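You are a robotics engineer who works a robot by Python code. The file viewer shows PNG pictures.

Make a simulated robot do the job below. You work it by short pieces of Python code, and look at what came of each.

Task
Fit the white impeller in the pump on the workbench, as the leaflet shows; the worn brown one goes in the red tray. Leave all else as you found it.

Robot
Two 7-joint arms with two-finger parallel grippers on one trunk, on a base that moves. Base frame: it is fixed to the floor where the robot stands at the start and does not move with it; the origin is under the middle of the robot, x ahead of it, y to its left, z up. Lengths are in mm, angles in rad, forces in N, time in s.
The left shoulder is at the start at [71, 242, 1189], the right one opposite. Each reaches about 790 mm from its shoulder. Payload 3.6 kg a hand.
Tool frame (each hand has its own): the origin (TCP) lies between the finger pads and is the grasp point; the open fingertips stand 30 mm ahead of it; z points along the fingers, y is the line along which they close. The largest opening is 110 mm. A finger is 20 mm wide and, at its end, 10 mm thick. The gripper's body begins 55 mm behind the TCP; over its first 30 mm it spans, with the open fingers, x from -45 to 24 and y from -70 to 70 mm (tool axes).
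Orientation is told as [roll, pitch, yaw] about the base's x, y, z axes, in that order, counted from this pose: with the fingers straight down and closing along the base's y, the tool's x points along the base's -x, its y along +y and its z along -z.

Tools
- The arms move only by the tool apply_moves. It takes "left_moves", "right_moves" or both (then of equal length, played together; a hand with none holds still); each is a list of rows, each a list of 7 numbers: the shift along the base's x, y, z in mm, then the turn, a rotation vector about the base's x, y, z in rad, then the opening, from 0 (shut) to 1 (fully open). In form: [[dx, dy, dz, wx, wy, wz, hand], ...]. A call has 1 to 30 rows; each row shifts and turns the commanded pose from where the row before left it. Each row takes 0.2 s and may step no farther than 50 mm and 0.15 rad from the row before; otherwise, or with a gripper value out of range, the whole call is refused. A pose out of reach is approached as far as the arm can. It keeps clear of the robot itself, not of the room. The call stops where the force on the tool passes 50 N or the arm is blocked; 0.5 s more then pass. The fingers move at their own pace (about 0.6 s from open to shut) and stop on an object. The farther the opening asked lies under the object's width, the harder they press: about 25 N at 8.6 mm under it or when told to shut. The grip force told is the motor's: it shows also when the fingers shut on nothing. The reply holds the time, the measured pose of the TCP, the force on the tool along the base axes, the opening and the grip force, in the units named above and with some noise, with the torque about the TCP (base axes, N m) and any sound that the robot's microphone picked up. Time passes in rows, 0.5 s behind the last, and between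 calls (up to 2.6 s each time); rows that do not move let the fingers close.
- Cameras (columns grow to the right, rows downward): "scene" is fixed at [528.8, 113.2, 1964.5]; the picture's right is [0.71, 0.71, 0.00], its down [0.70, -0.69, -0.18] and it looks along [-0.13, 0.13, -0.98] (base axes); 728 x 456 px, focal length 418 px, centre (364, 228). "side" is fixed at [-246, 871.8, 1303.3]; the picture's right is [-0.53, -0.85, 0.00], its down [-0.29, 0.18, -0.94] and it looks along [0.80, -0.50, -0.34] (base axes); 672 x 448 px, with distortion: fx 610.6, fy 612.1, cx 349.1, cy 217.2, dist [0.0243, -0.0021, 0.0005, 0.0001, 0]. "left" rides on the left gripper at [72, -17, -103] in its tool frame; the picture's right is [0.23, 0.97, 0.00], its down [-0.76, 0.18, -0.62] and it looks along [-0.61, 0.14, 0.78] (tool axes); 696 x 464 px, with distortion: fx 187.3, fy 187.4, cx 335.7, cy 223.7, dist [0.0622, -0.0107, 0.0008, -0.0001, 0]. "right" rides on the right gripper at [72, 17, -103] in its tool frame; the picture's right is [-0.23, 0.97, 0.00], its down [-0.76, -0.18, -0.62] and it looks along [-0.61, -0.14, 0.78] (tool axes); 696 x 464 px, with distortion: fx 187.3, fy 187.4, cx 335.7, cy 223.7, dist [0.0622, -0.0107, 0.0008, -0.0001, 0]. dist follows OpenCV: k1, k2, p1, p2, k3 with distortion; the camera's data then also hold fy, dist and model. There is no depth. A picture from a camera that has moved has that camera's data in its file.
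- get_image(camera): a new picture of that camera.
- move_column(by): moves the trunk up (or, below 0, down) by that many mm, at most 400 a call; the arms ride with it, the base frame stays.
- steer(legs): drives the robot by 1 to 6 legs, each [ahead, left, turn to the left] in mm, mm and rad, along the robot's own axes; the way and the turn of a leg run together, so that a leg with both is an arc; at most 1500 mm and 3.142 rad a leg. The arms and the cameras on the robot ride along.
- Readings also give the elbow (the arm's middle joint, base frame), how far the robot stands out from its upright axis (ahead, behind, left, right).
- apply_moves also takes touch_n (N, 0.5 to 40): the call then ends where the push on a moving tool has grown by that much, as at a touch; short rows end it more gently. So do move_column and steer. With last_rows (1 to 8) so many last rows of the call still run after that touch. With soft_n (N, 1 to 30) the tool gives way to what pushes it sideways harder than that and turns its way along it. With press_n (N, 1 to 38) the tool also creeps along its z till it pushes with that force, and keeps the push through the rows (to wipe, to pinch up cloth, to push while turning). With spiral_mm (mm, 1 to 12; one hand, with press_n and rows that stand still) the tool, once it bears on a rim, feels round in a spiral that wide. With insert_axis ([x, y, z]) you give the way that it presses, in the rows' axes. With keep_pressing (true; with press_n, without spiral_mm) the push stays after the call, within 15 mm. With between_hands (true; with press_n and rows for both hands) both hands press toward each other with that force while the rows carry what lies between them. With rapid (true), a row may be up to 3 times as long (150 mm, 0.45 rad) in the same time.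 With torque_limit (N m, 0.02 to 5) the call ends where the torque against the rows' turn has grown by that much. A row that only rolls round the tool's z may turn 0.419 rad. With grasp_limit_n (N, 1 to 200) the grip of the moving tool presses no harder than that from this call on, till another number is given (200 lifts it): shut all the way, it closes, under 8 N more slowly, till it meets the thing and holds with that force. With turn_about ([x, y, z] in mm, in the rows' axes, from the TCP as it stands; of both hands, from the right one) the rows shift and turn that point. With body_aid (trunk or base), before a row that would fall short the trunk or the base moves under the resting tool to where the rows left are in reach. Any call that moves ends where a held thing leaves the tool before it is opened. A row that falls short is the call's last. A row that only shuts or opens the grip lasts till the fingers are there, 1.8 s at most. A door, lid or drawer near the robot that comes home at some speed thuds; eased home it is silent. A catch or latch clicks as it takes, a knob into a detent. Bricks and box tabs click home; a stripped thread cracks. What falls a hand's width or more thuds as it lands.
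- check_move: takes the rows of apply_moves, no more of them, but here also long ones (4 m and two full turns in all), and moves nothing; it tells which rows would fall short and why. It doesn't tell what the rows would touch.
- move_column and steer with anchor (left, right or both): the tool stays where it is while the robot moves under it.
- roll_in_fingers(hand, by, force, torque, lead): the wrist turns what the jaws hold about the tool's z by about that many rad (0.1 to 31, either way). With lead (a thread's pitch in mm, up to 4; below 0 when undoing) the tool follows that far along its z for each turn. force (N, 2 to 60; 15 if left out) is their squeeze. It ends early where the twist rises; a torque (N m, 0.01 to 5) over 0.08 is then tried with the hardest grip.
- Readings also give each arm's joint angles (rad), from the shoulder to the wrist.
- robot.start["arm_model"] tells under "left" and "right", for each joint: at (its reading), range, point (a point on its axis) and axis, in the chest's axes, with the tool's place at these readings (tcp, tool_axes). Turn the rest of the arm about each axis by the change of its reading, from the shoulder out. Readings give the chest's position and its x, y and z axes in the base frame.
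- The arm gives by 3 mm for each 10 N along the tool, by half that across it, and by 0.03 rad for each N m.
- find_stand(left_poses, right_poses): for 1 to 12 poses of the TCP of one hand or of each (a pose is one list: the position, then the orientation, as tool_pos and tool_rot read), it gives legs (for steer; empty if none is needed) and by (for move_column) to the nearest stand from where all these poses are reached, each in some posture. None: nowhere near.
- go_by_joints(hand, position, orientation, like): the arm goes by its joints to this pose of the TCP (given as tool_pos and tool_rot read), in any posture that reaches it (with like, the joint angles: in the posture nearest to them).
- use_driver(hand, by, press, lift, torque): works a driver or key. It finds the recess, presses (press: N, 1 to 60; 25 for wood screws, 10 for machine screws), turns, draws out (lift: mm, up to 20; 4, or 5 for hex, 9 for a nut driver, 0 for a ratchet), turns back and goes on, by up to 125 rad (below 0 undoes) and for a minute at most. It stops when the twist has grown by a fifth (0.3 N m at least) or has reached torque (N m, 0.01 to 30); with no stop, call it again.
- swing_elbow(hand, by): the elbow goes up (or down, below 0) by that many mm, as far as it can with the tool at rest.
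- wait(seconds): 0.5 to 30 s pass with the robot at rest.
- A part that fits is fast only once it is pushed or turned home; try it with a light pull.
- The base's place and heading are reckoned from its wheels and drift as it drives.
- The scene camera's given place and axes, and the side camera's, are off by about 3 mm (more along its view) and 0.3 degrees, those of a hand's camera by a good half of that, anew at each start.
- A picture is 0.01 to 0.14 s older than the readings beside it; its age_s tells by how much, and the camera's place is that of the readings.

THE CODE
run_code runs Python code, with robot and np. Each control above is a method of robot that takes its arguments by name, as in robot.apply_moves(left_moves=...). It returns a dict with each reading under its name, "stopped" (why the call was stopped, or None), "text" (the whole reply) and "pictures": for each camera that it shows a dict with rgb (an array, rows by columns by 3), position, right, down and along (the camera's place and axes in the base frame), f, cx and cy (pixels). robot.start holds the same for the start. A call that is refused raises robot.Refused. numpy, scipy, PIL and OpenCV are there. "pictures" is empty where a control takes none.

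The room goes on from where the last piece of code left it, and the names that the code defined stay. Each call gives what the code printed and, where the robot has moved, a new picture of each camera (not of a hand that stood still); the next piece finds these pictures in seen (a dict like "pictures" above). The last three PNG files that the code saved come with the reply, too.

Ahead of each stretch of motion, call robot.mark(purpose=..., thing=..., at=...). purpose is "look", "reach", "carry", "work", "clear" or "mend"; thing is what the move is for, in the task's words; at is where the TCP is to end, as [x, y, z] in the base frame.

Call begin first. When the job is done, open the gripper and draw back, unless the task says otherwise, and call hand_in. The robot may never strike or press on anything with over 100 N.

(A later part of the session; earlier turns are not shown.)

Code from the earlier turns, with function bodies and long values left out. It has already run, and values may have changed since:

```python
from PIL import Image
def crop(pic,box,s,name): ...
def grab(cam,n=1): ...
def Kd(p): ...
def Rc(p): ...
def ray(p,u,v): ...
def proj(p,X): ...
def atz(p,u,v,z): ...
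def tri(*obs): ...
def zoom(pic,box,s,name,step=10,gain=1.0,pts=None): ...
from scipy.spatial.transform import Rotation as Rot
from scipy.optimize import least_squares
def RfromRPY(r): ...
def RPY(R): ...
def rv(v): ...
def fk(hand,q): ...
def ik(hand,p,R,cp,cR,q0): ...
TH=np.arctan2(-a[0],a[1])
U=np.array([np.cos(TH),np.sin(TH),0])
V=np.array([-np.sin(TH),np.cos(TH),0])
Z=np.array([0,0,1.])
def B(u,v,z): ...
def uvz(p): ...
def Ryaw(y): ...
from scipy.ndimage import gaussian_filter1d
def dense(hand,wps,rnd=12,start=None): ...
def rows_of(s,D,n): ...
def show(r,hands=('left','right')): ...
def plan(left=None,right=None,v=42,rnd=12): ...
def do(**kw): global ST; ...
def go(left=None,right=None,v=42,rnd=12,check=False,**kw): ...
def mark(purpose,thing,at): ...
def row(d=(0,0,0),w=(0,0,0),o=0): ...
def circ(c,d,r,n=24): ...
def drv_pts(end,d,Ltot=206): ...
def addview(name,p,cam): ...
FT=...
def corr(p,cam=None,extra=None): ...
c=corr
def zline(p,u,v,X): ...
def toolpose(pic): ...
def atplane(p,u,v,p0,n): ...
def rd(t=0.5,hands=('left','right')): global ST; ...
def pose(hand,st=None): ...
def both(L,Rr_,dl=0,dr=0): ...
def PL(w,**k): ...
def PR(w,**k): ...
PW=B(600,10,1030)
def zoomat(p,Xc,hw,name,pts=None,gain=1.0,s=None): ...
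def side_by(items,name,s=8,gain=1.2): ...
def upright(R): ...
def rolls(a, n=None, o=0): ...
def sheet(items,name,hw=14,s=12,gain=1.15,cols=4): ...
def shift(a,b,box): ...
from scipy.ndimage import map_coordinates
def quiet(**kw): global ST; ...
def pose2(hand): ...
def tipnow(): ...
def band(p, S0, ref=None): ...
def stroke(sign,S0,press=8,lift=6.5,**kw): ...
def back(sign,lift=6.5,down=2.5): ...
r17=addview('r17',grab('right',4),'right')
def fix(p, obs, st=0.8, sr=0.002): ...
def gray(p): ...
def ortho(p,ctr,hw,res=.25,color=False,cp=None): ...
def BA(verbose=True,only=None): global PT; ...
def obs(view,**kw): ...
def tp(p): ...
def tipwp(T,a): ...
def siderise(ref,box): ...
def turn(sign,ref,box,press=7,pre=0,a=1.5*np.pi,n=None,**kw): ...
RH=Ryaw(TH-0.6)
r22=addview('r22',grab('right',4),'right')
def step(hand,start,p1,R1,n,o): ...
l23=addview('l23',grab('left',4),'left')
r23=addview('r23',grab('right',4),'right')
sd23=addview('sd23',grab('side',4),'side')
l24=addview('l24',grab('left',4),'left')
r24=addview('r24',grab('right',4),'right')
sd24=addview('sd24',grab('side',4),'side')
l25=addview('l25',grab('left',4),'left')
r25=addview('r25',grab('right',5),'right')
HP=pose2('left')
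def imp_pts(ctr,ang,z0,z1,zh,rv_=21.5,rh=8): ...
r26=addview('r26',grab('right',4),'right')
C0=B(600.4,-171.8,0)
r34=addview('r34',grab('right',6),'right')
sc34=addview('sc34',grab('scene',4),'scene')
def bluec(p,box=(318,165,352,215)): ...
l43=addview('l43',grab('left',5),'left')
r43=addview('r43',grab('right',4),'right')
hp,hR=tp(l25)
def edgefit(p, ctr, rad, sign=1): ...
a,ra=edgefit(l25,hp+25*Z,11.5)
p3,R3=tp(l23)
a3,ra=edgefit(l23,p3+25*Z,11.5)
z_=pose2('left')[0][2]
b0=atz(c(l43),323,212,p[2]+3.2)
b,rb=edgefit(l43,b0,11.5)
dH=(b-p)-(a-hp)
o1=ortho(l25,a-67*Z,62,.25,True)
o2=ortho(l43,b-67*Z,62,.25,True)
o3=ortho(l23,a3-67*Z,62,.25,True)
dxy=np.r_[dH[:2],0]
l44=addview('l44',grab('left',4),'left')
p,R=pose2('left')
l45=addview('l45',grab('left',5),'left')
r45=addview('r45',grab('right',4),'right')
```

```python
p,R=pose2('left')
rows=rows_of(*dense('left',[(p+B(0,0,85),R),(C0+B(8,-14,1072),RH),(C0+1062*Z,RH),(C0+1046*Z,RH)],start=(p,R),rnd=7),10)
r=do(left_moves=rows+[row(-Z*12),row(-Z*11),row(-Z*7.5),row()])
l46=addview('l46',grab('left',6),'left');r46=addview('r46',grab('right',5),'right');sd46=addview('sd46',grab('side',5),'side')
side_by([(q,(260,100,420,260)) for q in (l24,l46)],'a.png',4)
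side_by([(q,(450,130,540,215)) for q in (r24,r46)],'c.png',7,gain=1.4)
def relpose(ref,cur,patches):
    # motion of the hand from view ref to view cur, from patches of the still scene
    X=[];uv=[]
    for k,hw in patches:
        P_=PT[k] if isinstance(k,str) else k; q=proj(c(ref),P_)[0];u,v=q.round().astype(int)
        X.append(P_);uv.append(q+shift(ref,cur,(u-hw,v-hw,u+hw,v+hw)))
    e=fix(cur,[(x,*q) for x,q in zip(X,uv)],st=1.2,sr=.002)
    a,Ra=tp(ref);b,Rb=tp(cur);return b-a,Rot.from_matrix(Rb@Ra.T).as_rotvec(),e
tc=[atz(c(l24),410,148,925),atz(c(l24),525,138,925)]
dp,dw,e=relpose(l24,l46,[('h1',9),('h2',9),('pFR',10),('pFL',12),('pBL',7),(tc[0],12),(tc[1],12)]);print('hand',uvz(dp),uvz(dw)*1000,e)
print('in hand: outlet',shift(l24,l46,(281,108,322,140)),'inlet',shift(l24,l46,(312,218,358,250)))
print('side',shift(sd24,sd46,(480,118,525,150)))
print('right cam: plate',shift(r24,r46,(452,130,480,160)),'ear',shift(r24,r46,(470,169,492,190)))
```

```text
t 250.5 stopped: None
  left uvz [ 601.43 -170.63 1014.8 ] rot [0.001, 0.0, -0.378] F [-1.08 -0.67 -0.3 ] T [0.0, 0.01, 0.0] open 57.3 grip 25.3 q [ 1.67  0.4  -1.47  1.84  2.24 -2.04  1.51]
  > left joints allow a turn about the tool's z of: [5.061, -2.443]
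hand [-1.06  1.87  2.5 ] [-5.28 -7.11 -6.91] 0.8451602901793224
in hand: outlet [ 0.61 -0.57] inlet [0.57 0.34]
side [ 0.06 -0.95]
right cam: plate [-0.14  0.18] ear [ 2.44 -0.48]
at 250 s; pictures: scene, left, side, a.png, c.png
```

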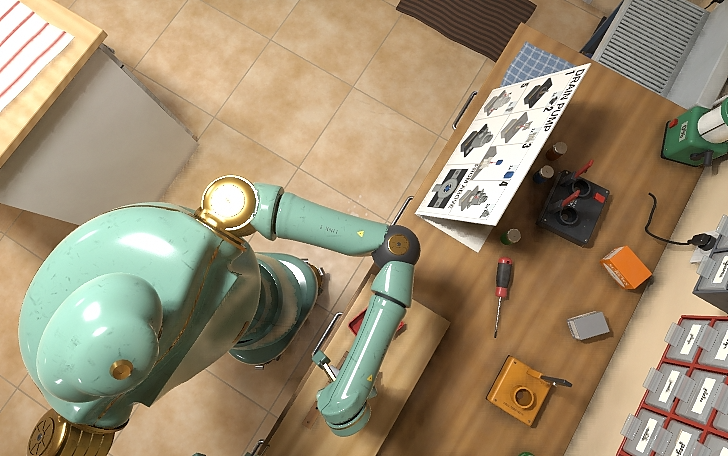

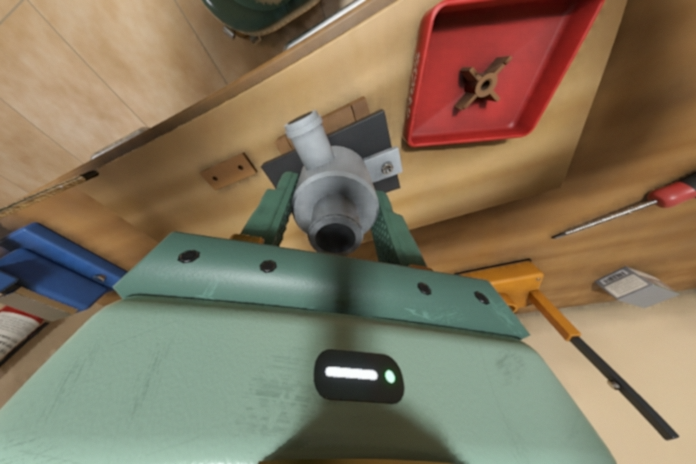

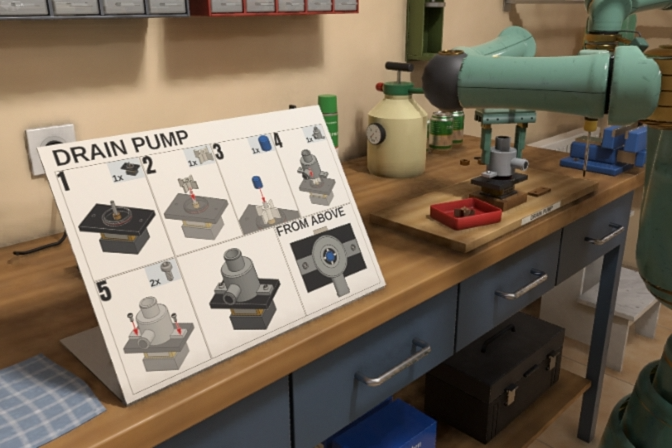

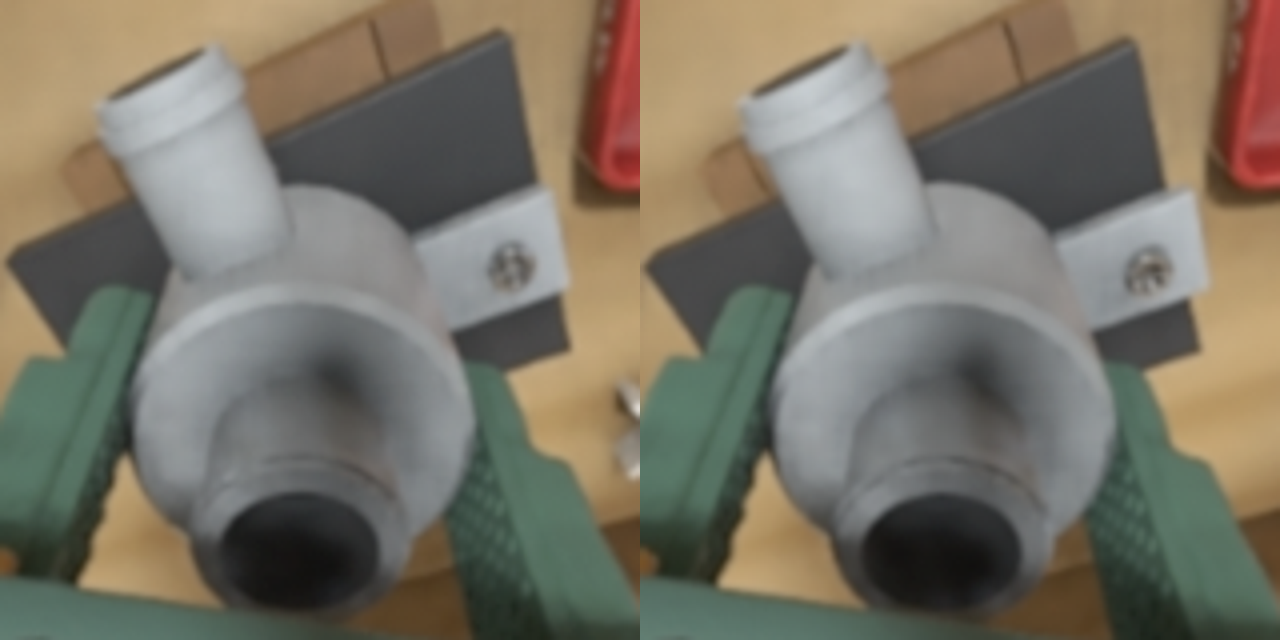

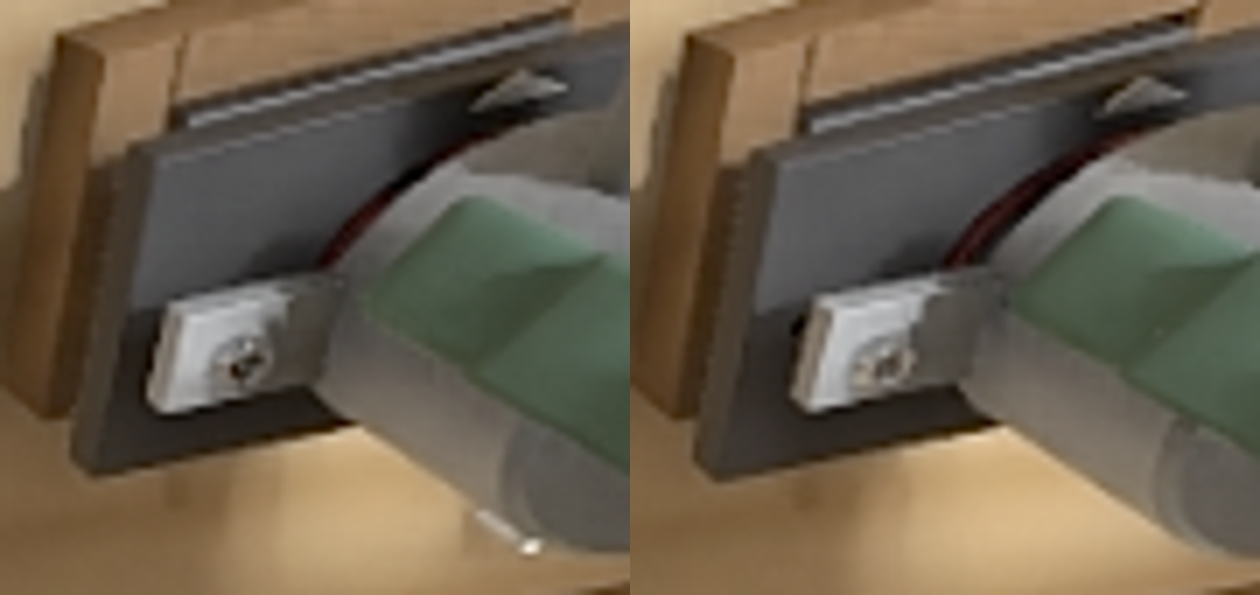

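```python
mark('work','pump housing',C0+1005*Z)
r=do(left_moves=[row(B(.8,-2.0,-2.3),Z*.006),row()])
l47=addview('l47',grab('left',6),'left');r47=addview('r47',grab('right',5),'right');sd47=addview('sd47',grab('side',5),'side')
PAT=[('h1',9),('h2',9),('pFR',10),('pFL',12),('pBL',7),(tc[0],12),(tc[1],12)]
dp,dw,e=relpose(l23,l24,PAT);print('24 vs 23',uvz(dp),uvz(dw)*1000,e)
dp,dw,e=relpose(l24,l47,PAT);print('hand',uvz(dp),uvz(dw)*1000,e)
print('in hand: outlet',shift(l24,l47,(281,108,322,140)),'inlet',shift(l24,l47,(312,218,358,250)))
print('side',shift(sd24,sd47,(480,118,525,150)))
print('right cam: plate',shift(r24,r47,(452,130,480,160)),'ear',shift(r24,r47,(470,169,480,190)))
side_by([(q,(360,130,410,200)) for q in (l24,l47)],'a.png',11)
side_by([(q,(455,150,510,205)) for q in (r24,r47)],'c.png',11,gain=1.4)
```

```text
t 250.9 stopped: None
  left uvz [ 600.81 -172.84 1011.5 ] rot [0.001, 0.002, -0.367] F [ 0.12  0.07 -0.8 ] T [0.0, -0.05, 0.0] open 57.3 grip 25.2 q [ 1.67  0.39 -1.48  1.83  2.23 -2.04  1.52]
  > left joints allow a turn about the tool's z of: [5.061, -2.443]
Traceback (most recent call last):
  File "code60", line 6, in <module>
    dp,dw,e=relpose(l23,l24,PAT);print('24 vs 23',uvz(dp),uvz(dw)*1000,e)
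            ~~~~~~~^^^^^^^^^^^^^
  File "code59", line 13, in relpose
    X.append(P_);uv.append(q+shift(ref,cur,(u-hw,v-hw,u+hw,v+hw)))
                             ~~~~~^^^^^^^^^^^^^^^^^^^^^^^^^^^^^^^
  File "code30", line 10, in shift
    w=np.eye(2,3,dtype=np.float32);_,w=cv2.findTransformECC(f(a),f(b),w,cv2.MOTION_TRANSLATION,(3,100,1e-6),None,1);return w[:,2]
                                       ~~~~~~~~~~~~~~~~~~~~^^^^^^^^^^^^^^^^^^^^^^^^^^^^^^^^^^^^^^^^^^^^^^^^^^^^^^^^
cv2.error: OpenCV(4.12.0) /io/opencv/modules/video/src/ecc.cpp:589: error: (-7:Iterations do not converge) The algorithm stopped before its convergence. The correlation is going to be minimized. Images may be uncorrelated or non-overlapped in function 'findTransformECC'
at 251 s; pictures: scene, left, side
```

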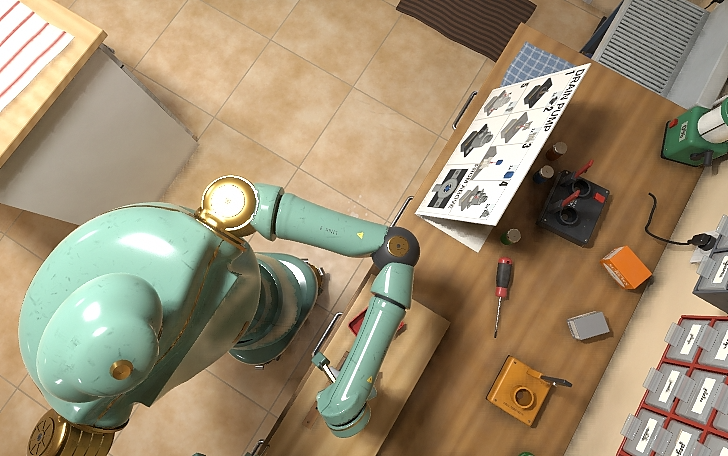

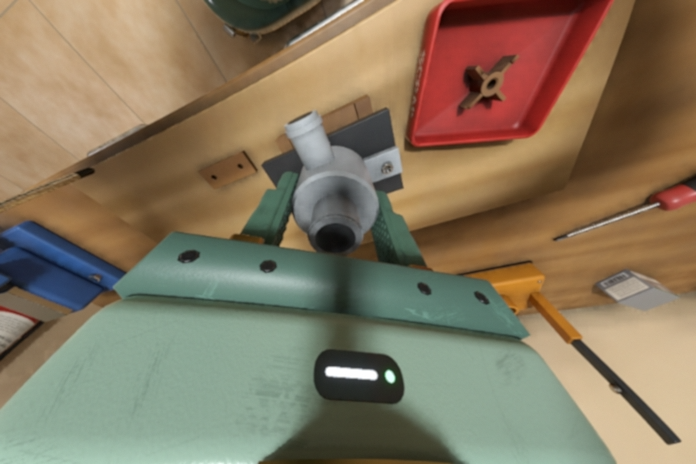

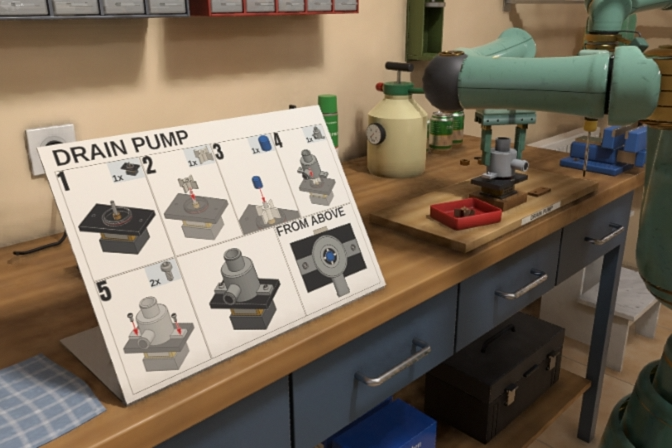

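```python
dp,dw,e=relpose(l24,l47,PAT);print('hand',uvz(dp),uvz(dw)*1000,e)
print('in hand: outlet',shift(l24,l47,(281,108,322,140)),'inlet',shift(l24,l47,(312,218,358,250)))
print('side',shift(sd24,sd47,(480,118,525,150)))
print('right cam: plate',shift(r24,r47,(452,130,480,160)),'ear',shift(r24,r47,(470,169,480,190)))
side_by([(q,(360,135,410,195)) for q in (l24,l47)]+[(q,(455,145,505,205)) for q in (r24,r47)],'a.png',8,gain=1.3)
```

```text
hand [-0.03 -0.32 -0.53] [-5.73 -6.36  2.38] 1.1666607930480382
in hand: outlet [ 0.69 -0.63] inlet [0.48 0.44]
side [0.15 0.27]
right cam: plate [-0.07  0.18] ear [-1.27 -0.21]
at 251 s; pictures: a.png
```

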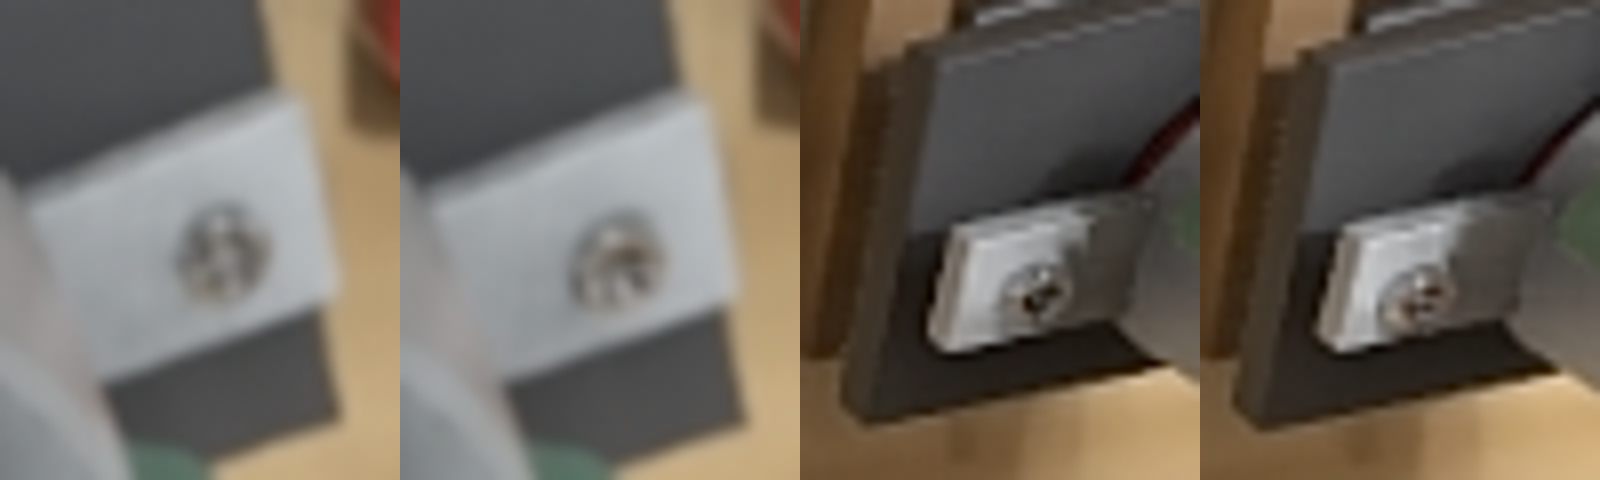

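```python
r=do(left_moves=[row(B(-.2,.7,-1))]+[row(-Z*1.3)]*10,touch_n=12)
l48=addview('l48',grab('left',6),'left');r48=addview('r48',grab('right',5),'right');sd48=addview('sd48',grab('side',5),'side')
print('side',shift(sd23,sd48,(490,138,528,178)))
side_by([(q,(360,135,410,195)) for q in (l23,l48)]+[(q,(455,145,505,205)) for q in (r23,r48)],'a.png',8,gain=1.3)
side_by([(q,(465,135,535,200)) for q in (sd23,sd48)],'b.png',9,gain=1.4)
```

```text
t 253.9 stopped: stopped in row 11 (left hand): the force on the tool changed by as much as was asked; the commanded pose now lies on the row's line, as far along as the tool got
  left uvz [ 601.19 -172.52 1005.2 ] rot [0.005, -0.002, -0.367] F [0.31 0.03 1.6 ] T [0.05, -0.06, 0.0] open 57.3 grip 24.7 q [ 1.65  0.39 -1.48  1.83  2.2  -2.02  1.51]
  > left joints allow a turn about the tool's z of: [4.887, -2.443]
  > stopped in row 11 (left hand): the force on the tool changed by as much as was asked; the commanded pose now lies on the row's line, as far along as the tool got
side [-0.23  0.26]
at 254 s; pictures: scene, left, side, a.png, b.png
```

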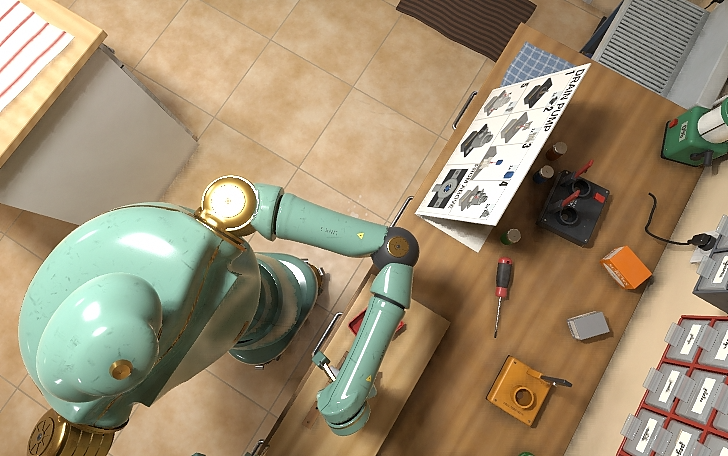

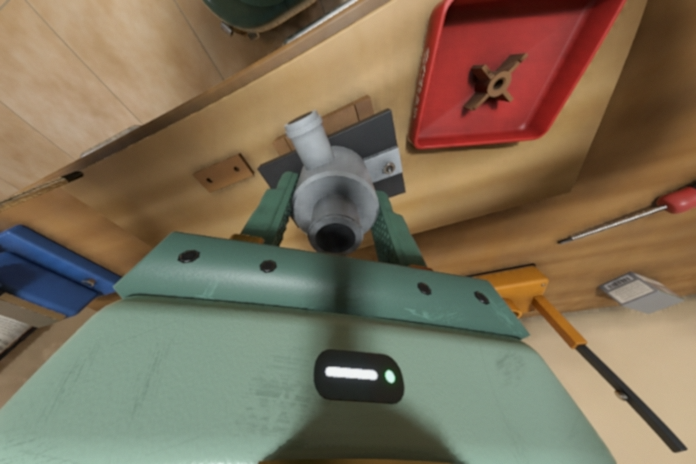

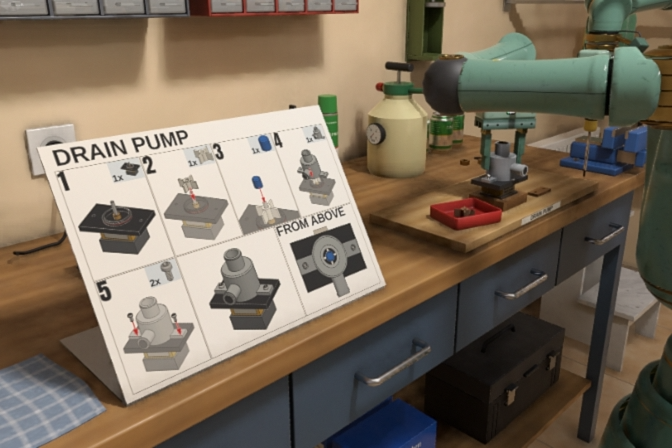

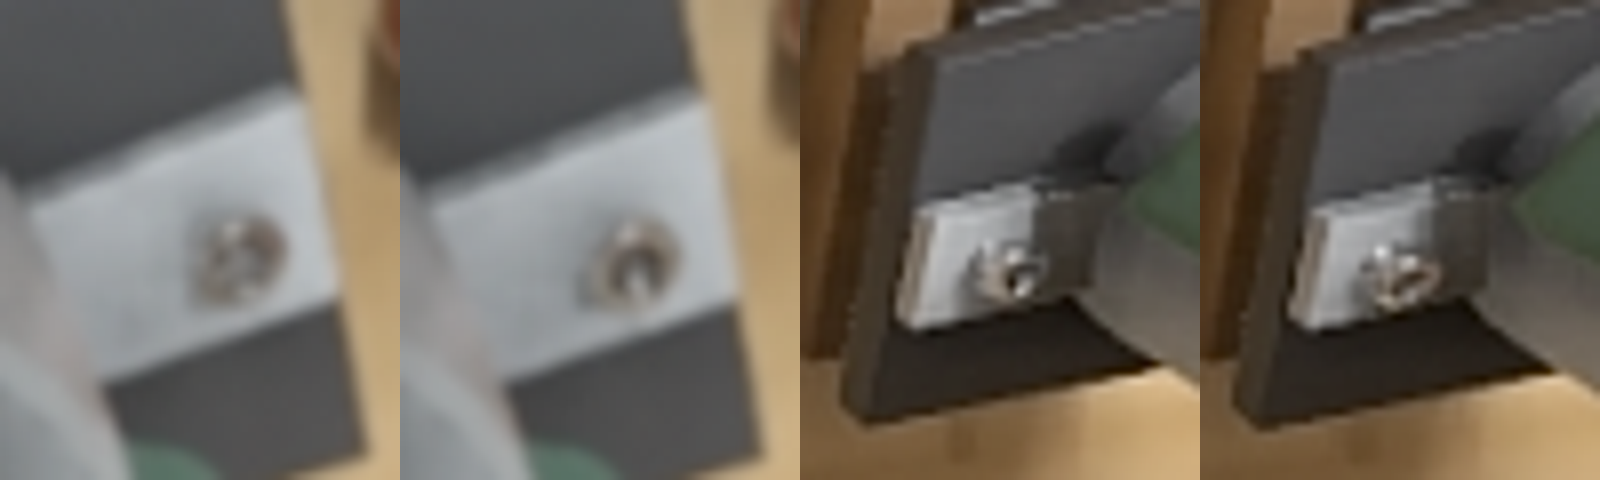

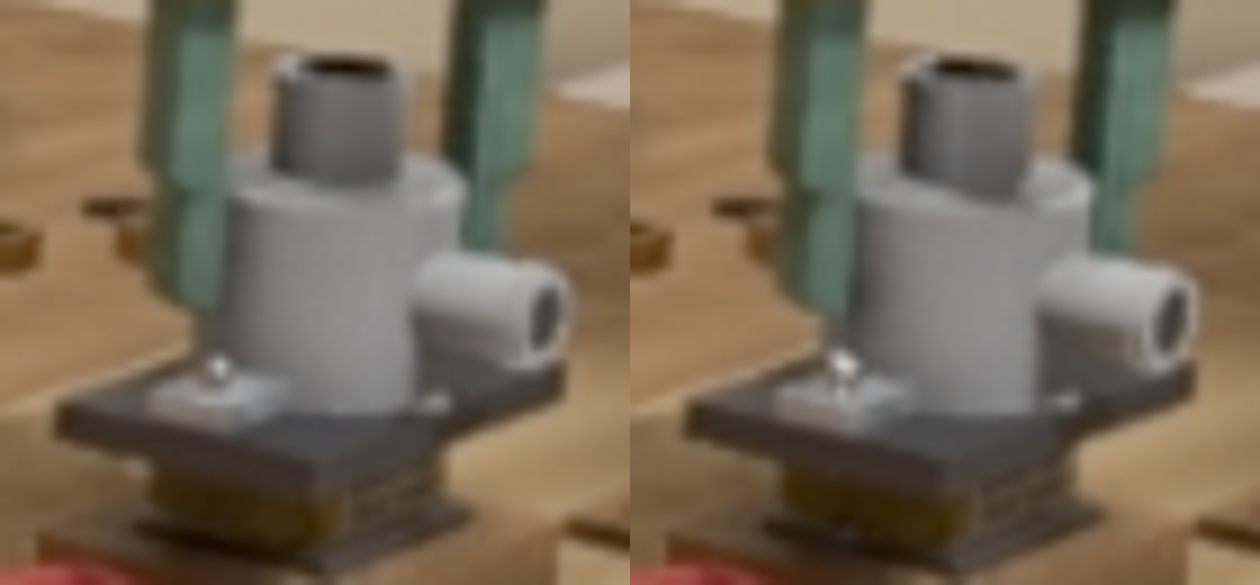

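```python
mark('clear','pump housing',PW)
r=do(left_moves=[row(o=.56),row(o=.64)])
l49=addview('l49',grab('left',6),'left');r49=addview('r49',grab('right',5),'right');sd49=addview('sd49',grab('side',5),'side')
side_by([(q,(260,100,420,260)) for q in (l48,l49)],'a.png',4)
side_by([(q,(455,145,505,205)) for q in (r23,r48,r49)]+[(r49,(310,125,360,185))],'b.png',8,gain=1.3)
```

```text
t 254.7 stopped: None
  left uvz [ 601.09 -172.09 1005.1 ] rot [-0.004, 0.004, -0.369] F [-0.17  0.14 -0.2 ] T [-0.04, 0.0, -0.01] open 70.2 grip 0.0 q [ 1.65  0.39 -1.48  1.83  2.21 -2.02  1.51]
  > left_mean force: [0.1, 0.17, 0.63]
  > right_mean force: [-0.02, -0.33, -0.74]
  > left joints allow a turn about the tool's z of: [4.887, -2.443]
at 255 s; pictures: scene, left, side, a.png, b.png
```

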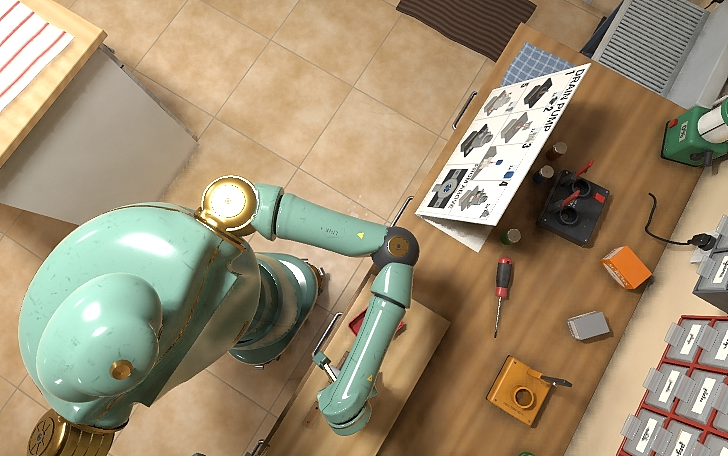

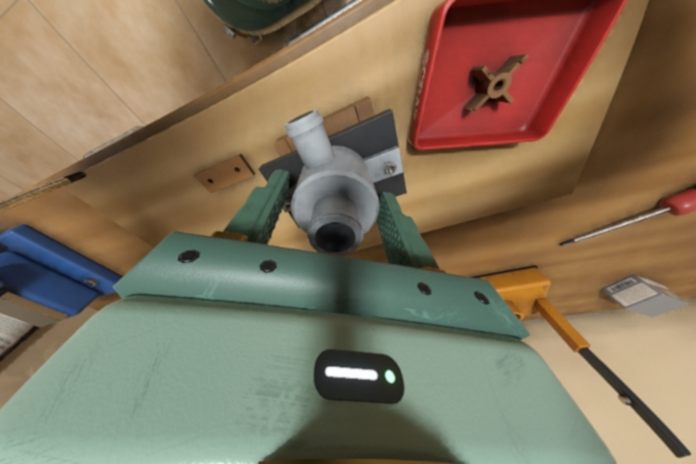

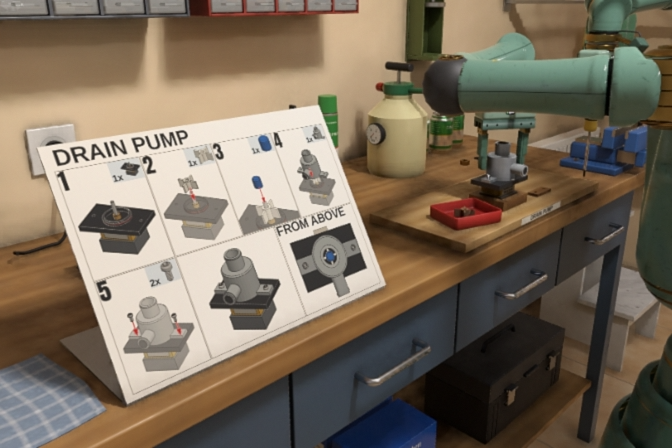

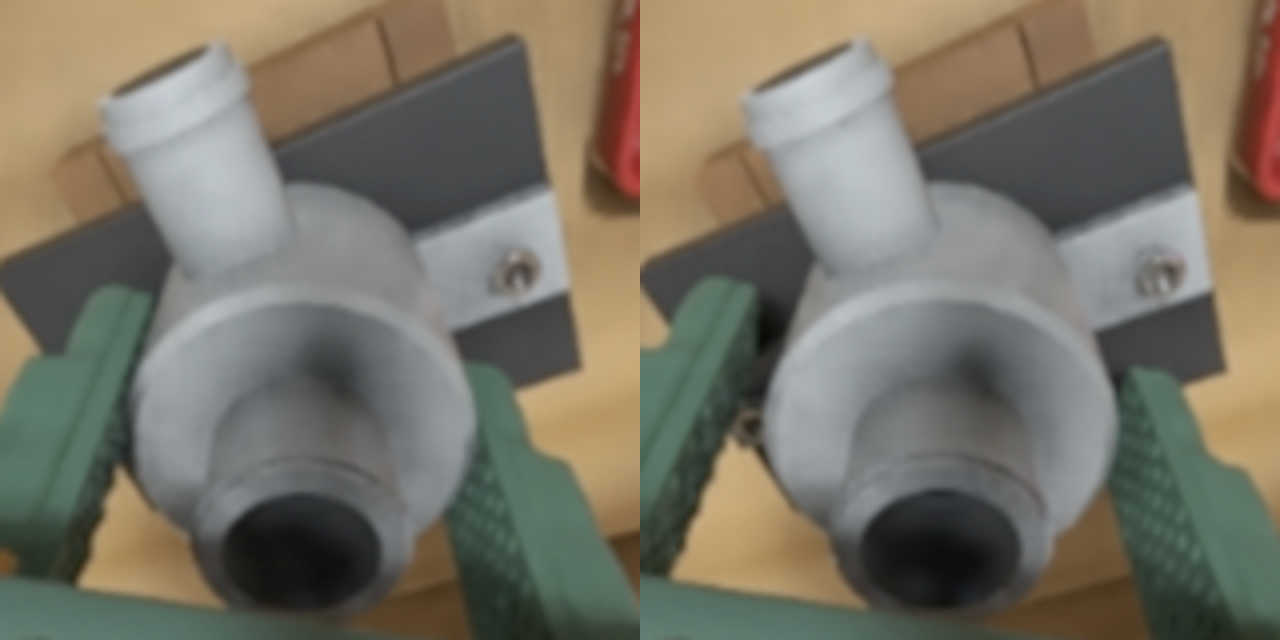

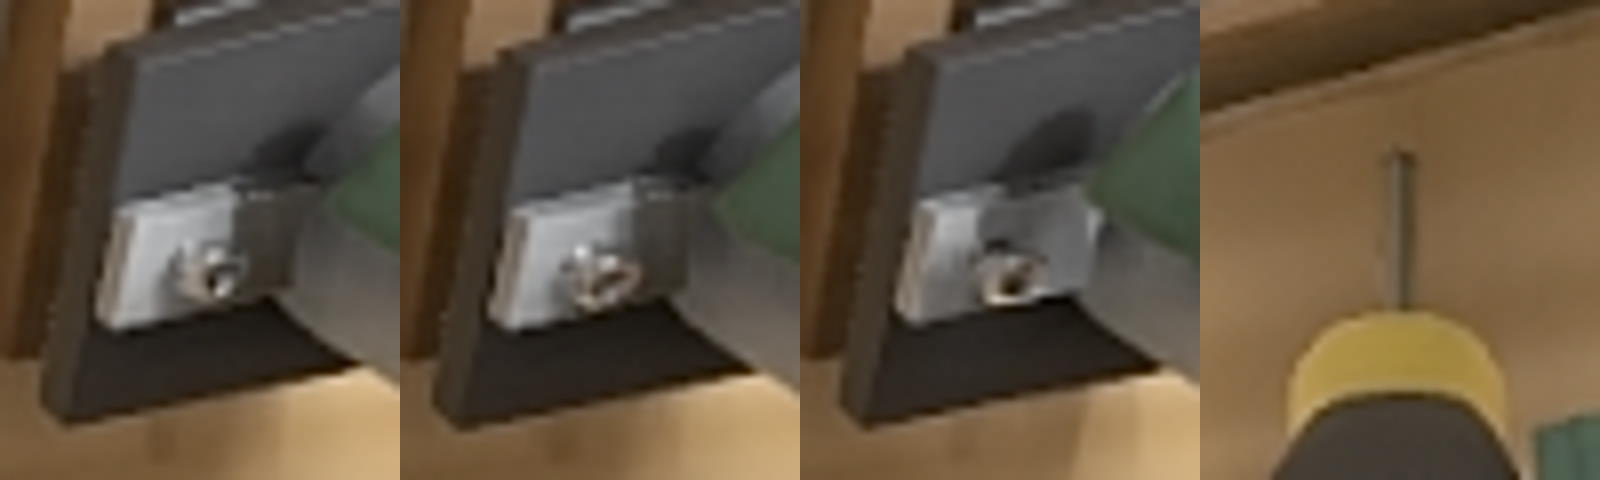

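```python
obs('r49',**{k:tuple(np.array([o[1:] for o in FT[k] if o[0]=='r22'][0])+shift(r22,r49,(385,140,430,170))) for k in ('h1','h2','pFR','pFL','pBR')})
fix(r49,[(k,*[o[1:] for o in FT[k] if o[0]=='r49'][0]) for k in ('h1','h2','pFR','pFL','pBR')])
def tip_from(pic,u,v,L=169.4):
    p,R=tp(pic);X=atplane(c(pic),u,v,p+L*R[:,2],R[:,2]);return R.T@(X-p)
print(tip_from(r17,334.1,143.4),tip_from(r49,334.6,144.1));TIP=tip_from(r49,334.6,144.1)
print('sR head',uvz(atz(c(r49),481.3,180.2,969.5)),'before',uvz(atz(c(r23),480.9,179.1,969.5)))
p,R=pose2('right');Ru=upright(Ryaw(0.594))
pl,Rl=pose2('left');PW2=B(600,45,978);RW2=Ryaw(TH-.1)
L=rows_of(*dense('left',[(pl+72*Z,Rl,.64),(B(600,-40,1070),Ryaw(TH-.3),.5),(PW2,RW2,.5)],start=(pl,Rl),rnd=10),11)
Rr_=rows_of(*dense('right',[(B(545,-330,1165),Ryaw(TH+.15),0),tipwp(B(600,-226,1002),0),tipwp(B(601.6,-215.8,977),0)],start=(p,R),rnd=10),10)
m=both(L,Rr_+[row()],0,5);print(robot.check_move(**m)['text'])
mark('reach','right screw',tipwp(B(601.6,-215.8,977),0)[0])
r=do(**m)
T,p,R=tipnow();print(uvz(T))
r50=addview('r50',grab('right',5),'right');l50=addview('l50',grab('left',5),'left');sd50=addview('sd50',grab('side',6),'side')
sheet([(r50,k) for k in ('h1','h2','pFR','pFL','pBL','sL')]+[(r50,np.array([PT['sR']+4*Z,T]))]+[(l50,k) for k in ('pFL','pBL','sL','pFR')],'a.png',hw=12,s=13)
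```

```text
[ -2.51  -0.35 169.4 ] [ -3.54   0.11 169.4 ]
sR head [ 602.9  -215.84  969.5 ] before [ 601.43 -216.65  969.5 ]
every row is in reach
t 258.0 stopped: None
  left uvz [600.68  43.4  977.9 ] rot [-0.003, -0.002, 0.129] F [ 0.11  0.49 -0.3 ] T [0.0, -0.03, 0.02] open 54.0 grip 0.0 q [ 1.59  1.04 -1.5   2.03  2.11 -1.9   1.49]
  right uvz [ 601.66 -216.08 1146.1 ] rot [0.002, 0.02, 0.595] F [ 0.21 -1.28 -1.1 ] T [0.01, -0.03, -0.02] open 29.2 grip 24.8 q [ 2.24  0.15 -1.77  1.54 -1.59  1.81 -2.77]
  > left joints allow a turn about the tool's z of: [5.061, -1.571]
  > right joints allow a turn about the tool's z of: [5.76, -0.175]
[ 602.33 -215.22  977.29]
at 258 s; pictures: scene, right, left, side, a.png
```

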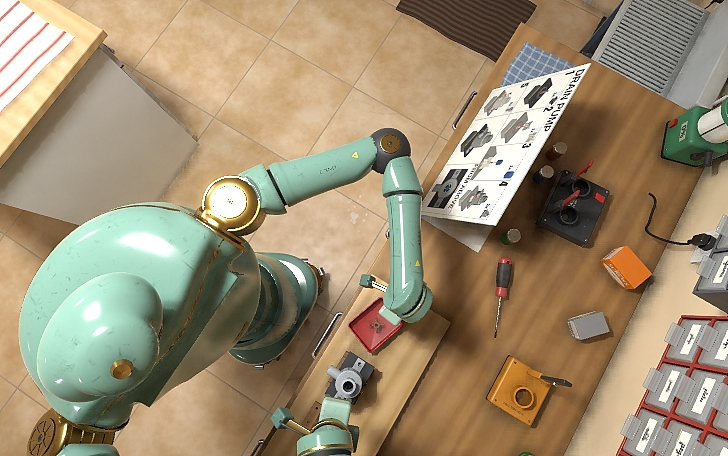

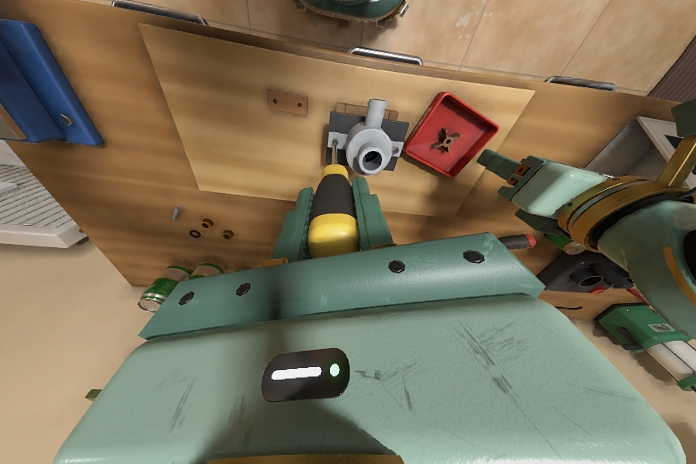

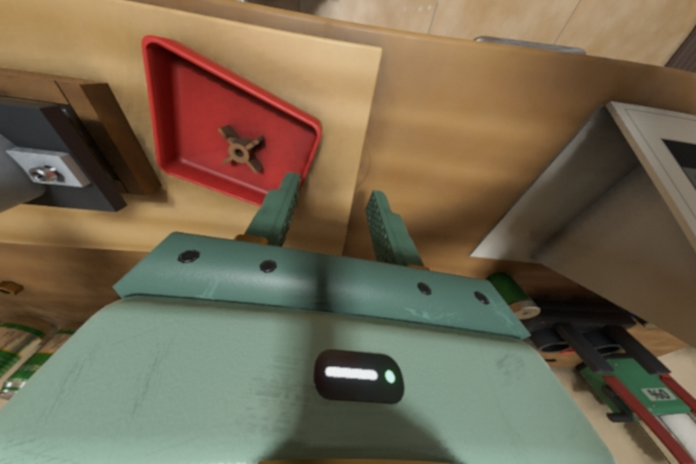

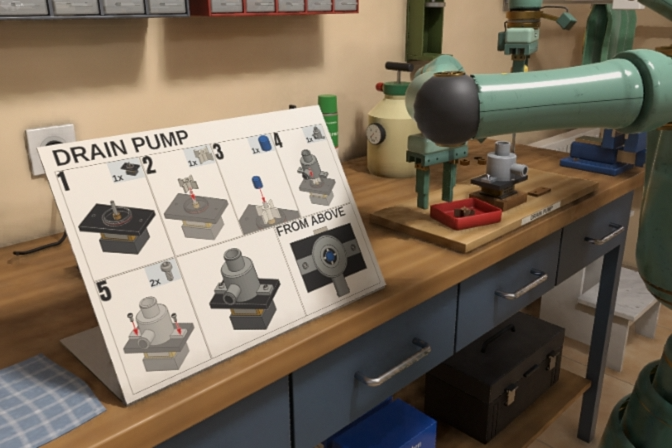

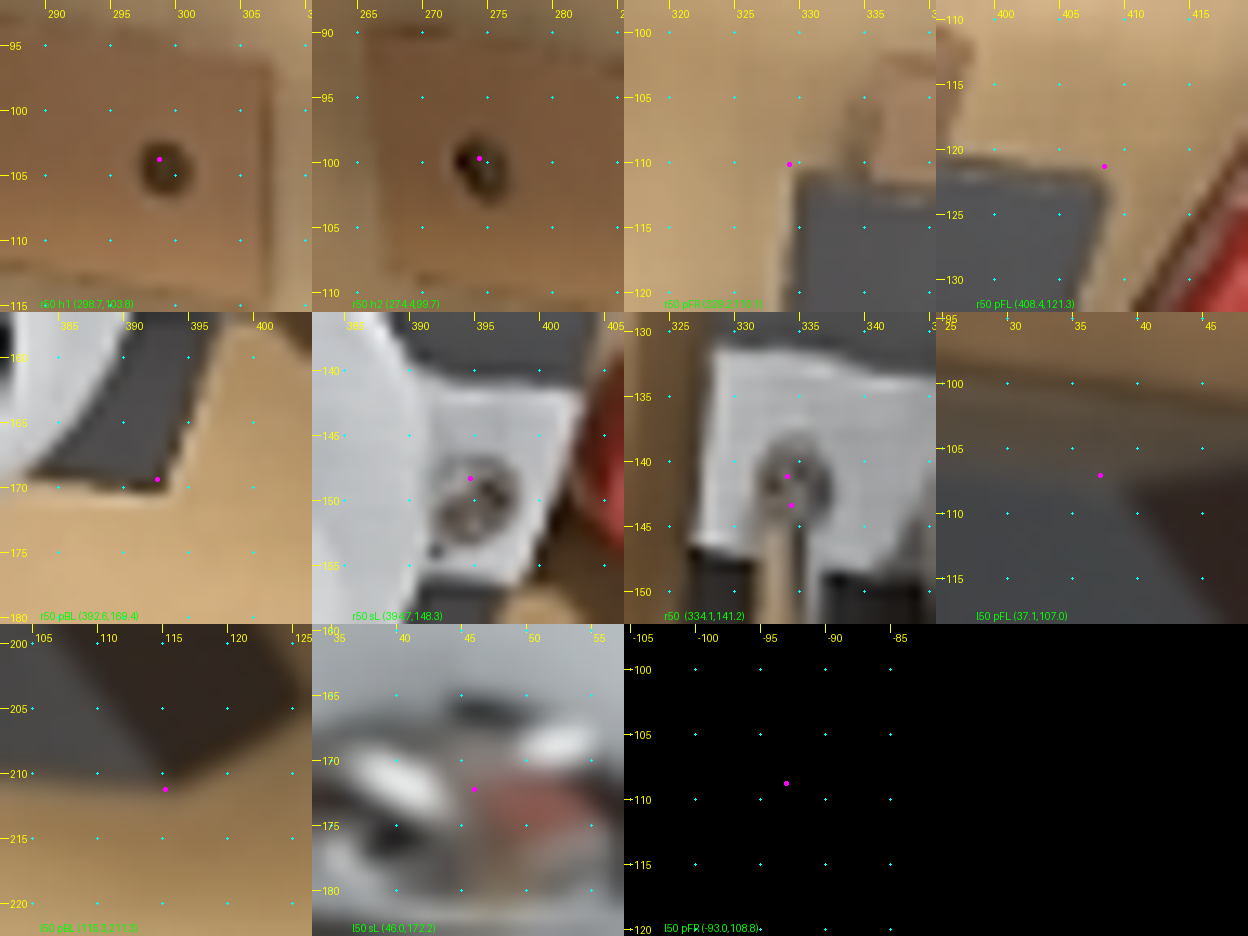

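```python
print(fix(r50,[('h1',299.3,104.5),('h2',274.7,100.6),('pFR',329.7,110.9),('pFL',409,122.3),('pBL',393.2,170.3)]))
TIP=tip_from(r50,334.3,143.9);p,R=tp(r50);T=p+R@TIP;Hd=atz(c(r50),334.6,141.4,969.7);print(TIP,uvz(T),uvz(Hd),'sL head',uvz(atz(c(r50),395.2,150.1,970)))
d=Hd+1.0*Z-T
mark('work','right screw',p+d)
r=quiet(right_moves=[row([d[0],d[1],d[2]*.6])])
r=quiet(right_moves=[row(Z*d[2]*.4),row()]+rolls(2.0,8)+rolls(2.9),press_n=5,torque_limit=.25)
T,p,R=tipnow();print('t',r['time'],'tip',uvz(T),'F',uvz(np.array(r['right_ft_force'])),'T',uvz(np.array(r['right_torque'])))
r51=addview('r51',grab('right',4),'right');sd51=addview('sd51',grab('side',6),'side')
sheet([(r51,np.array([PT['sR']+3*Z,T]))],'a.png',hw=20,s=18)
zoom(sd51,(480,20,560,190),5,'b.png')
```

```text
0.20081450294270553
[ -3.2   -0.23 169.4 ] [ 602.06 -216.03  977.08] [ 600.66 -215.84  969.7 ] sL head [ 600.63 -128.27  970.  ]
t 262.9 tip [ 601.29 -216.12  968.13] F [ 0.43 -1.23  3.9 ] T [ 0.03 -0.1   0.01]
at 263 s; pictures: scene, right, side, a.png, b.png
```

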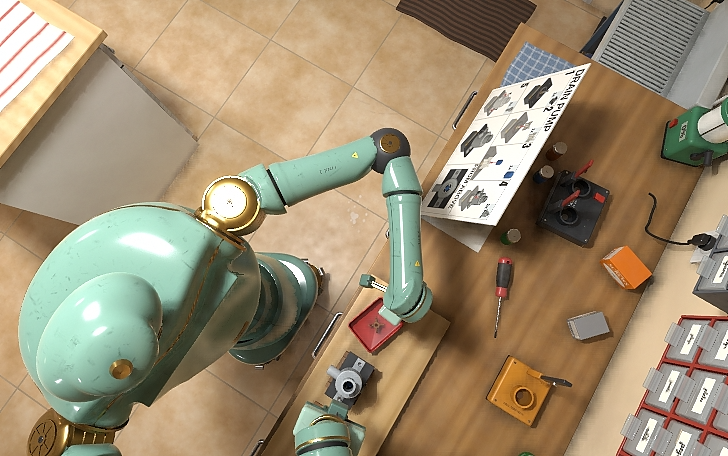

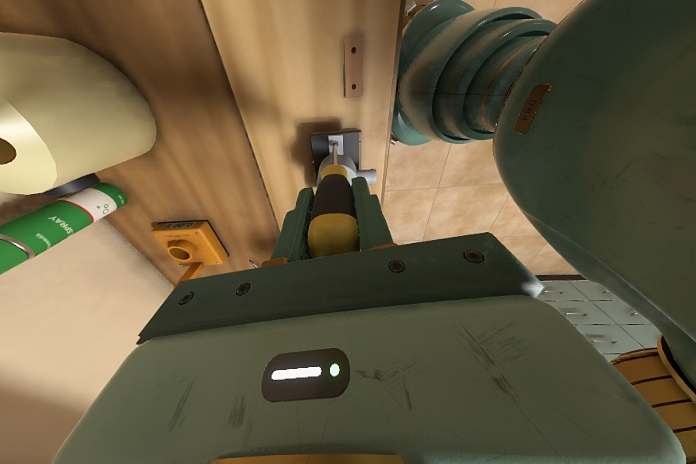

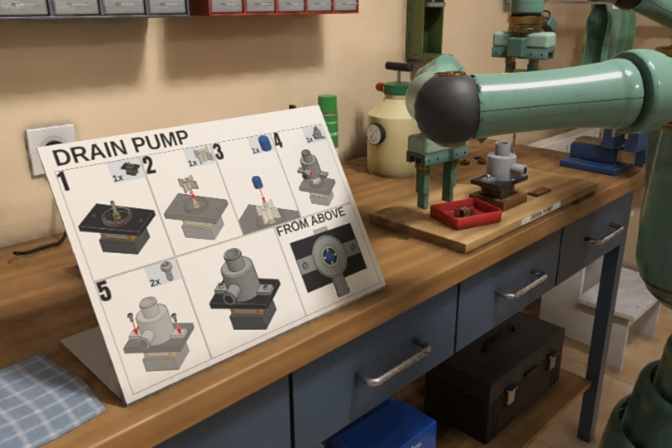

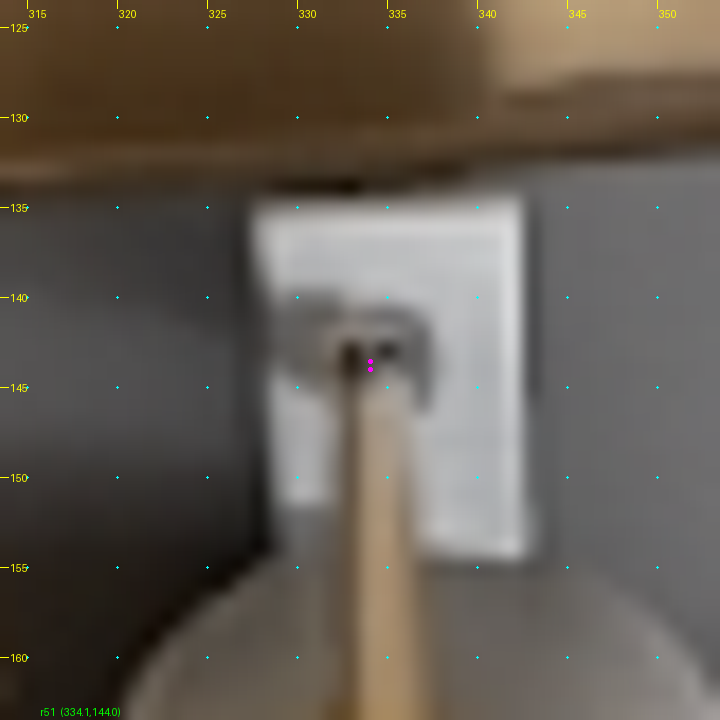

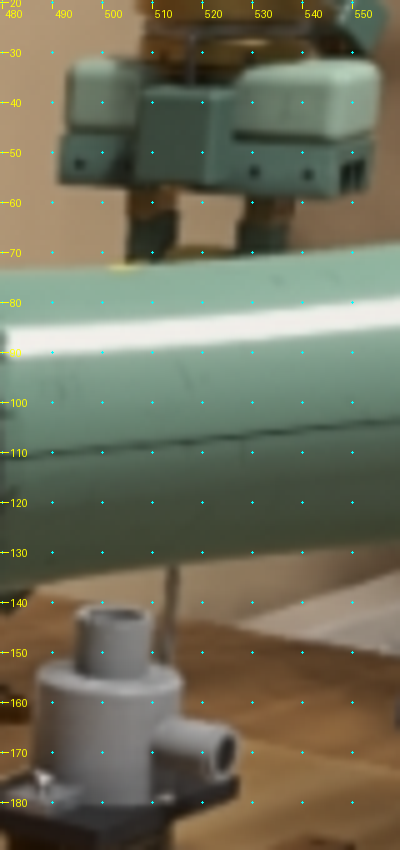

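```python
BOXG=(494,30,554,60)
b0=0
for i in range(3):
    r=back(1,lift=6.3,down=2.3)
    r,b=turn(1,sd51,BOXG,press=6,torque_limit=.2)
    if r['stopped'] or b>b0-.2 or b<b0-1.6: break
    b0=b
r52=addview('r52',grab('right',4),'right')
side_by([(p,(315,125,355,175)) for p in (r51,r52)],'a.png',10)
```

```text
t 269.5 tip [ 601.54 -215.76  967.07] rise -0.73 side -0.95 F [-0.1   0.44  4.1 ] T [-0.09  0.02 -0.02] q7 2.166
t 275.8 tip [ 600.97 -215.37  966.95] rise -1.78 side -2.05 F [-0.13 -1.    7.  ] T [-0.22 -0.    0.  ] q7 2.168
t 282.1 tip [ 600.08 -215.57  967.14] rise -2.19 side -2.38 F [-0.03 -1.43  3.4 ] T [-0.12 -0.07  0.03] q7 2.166
at 282 s; pictures: scene, side, a.png
```

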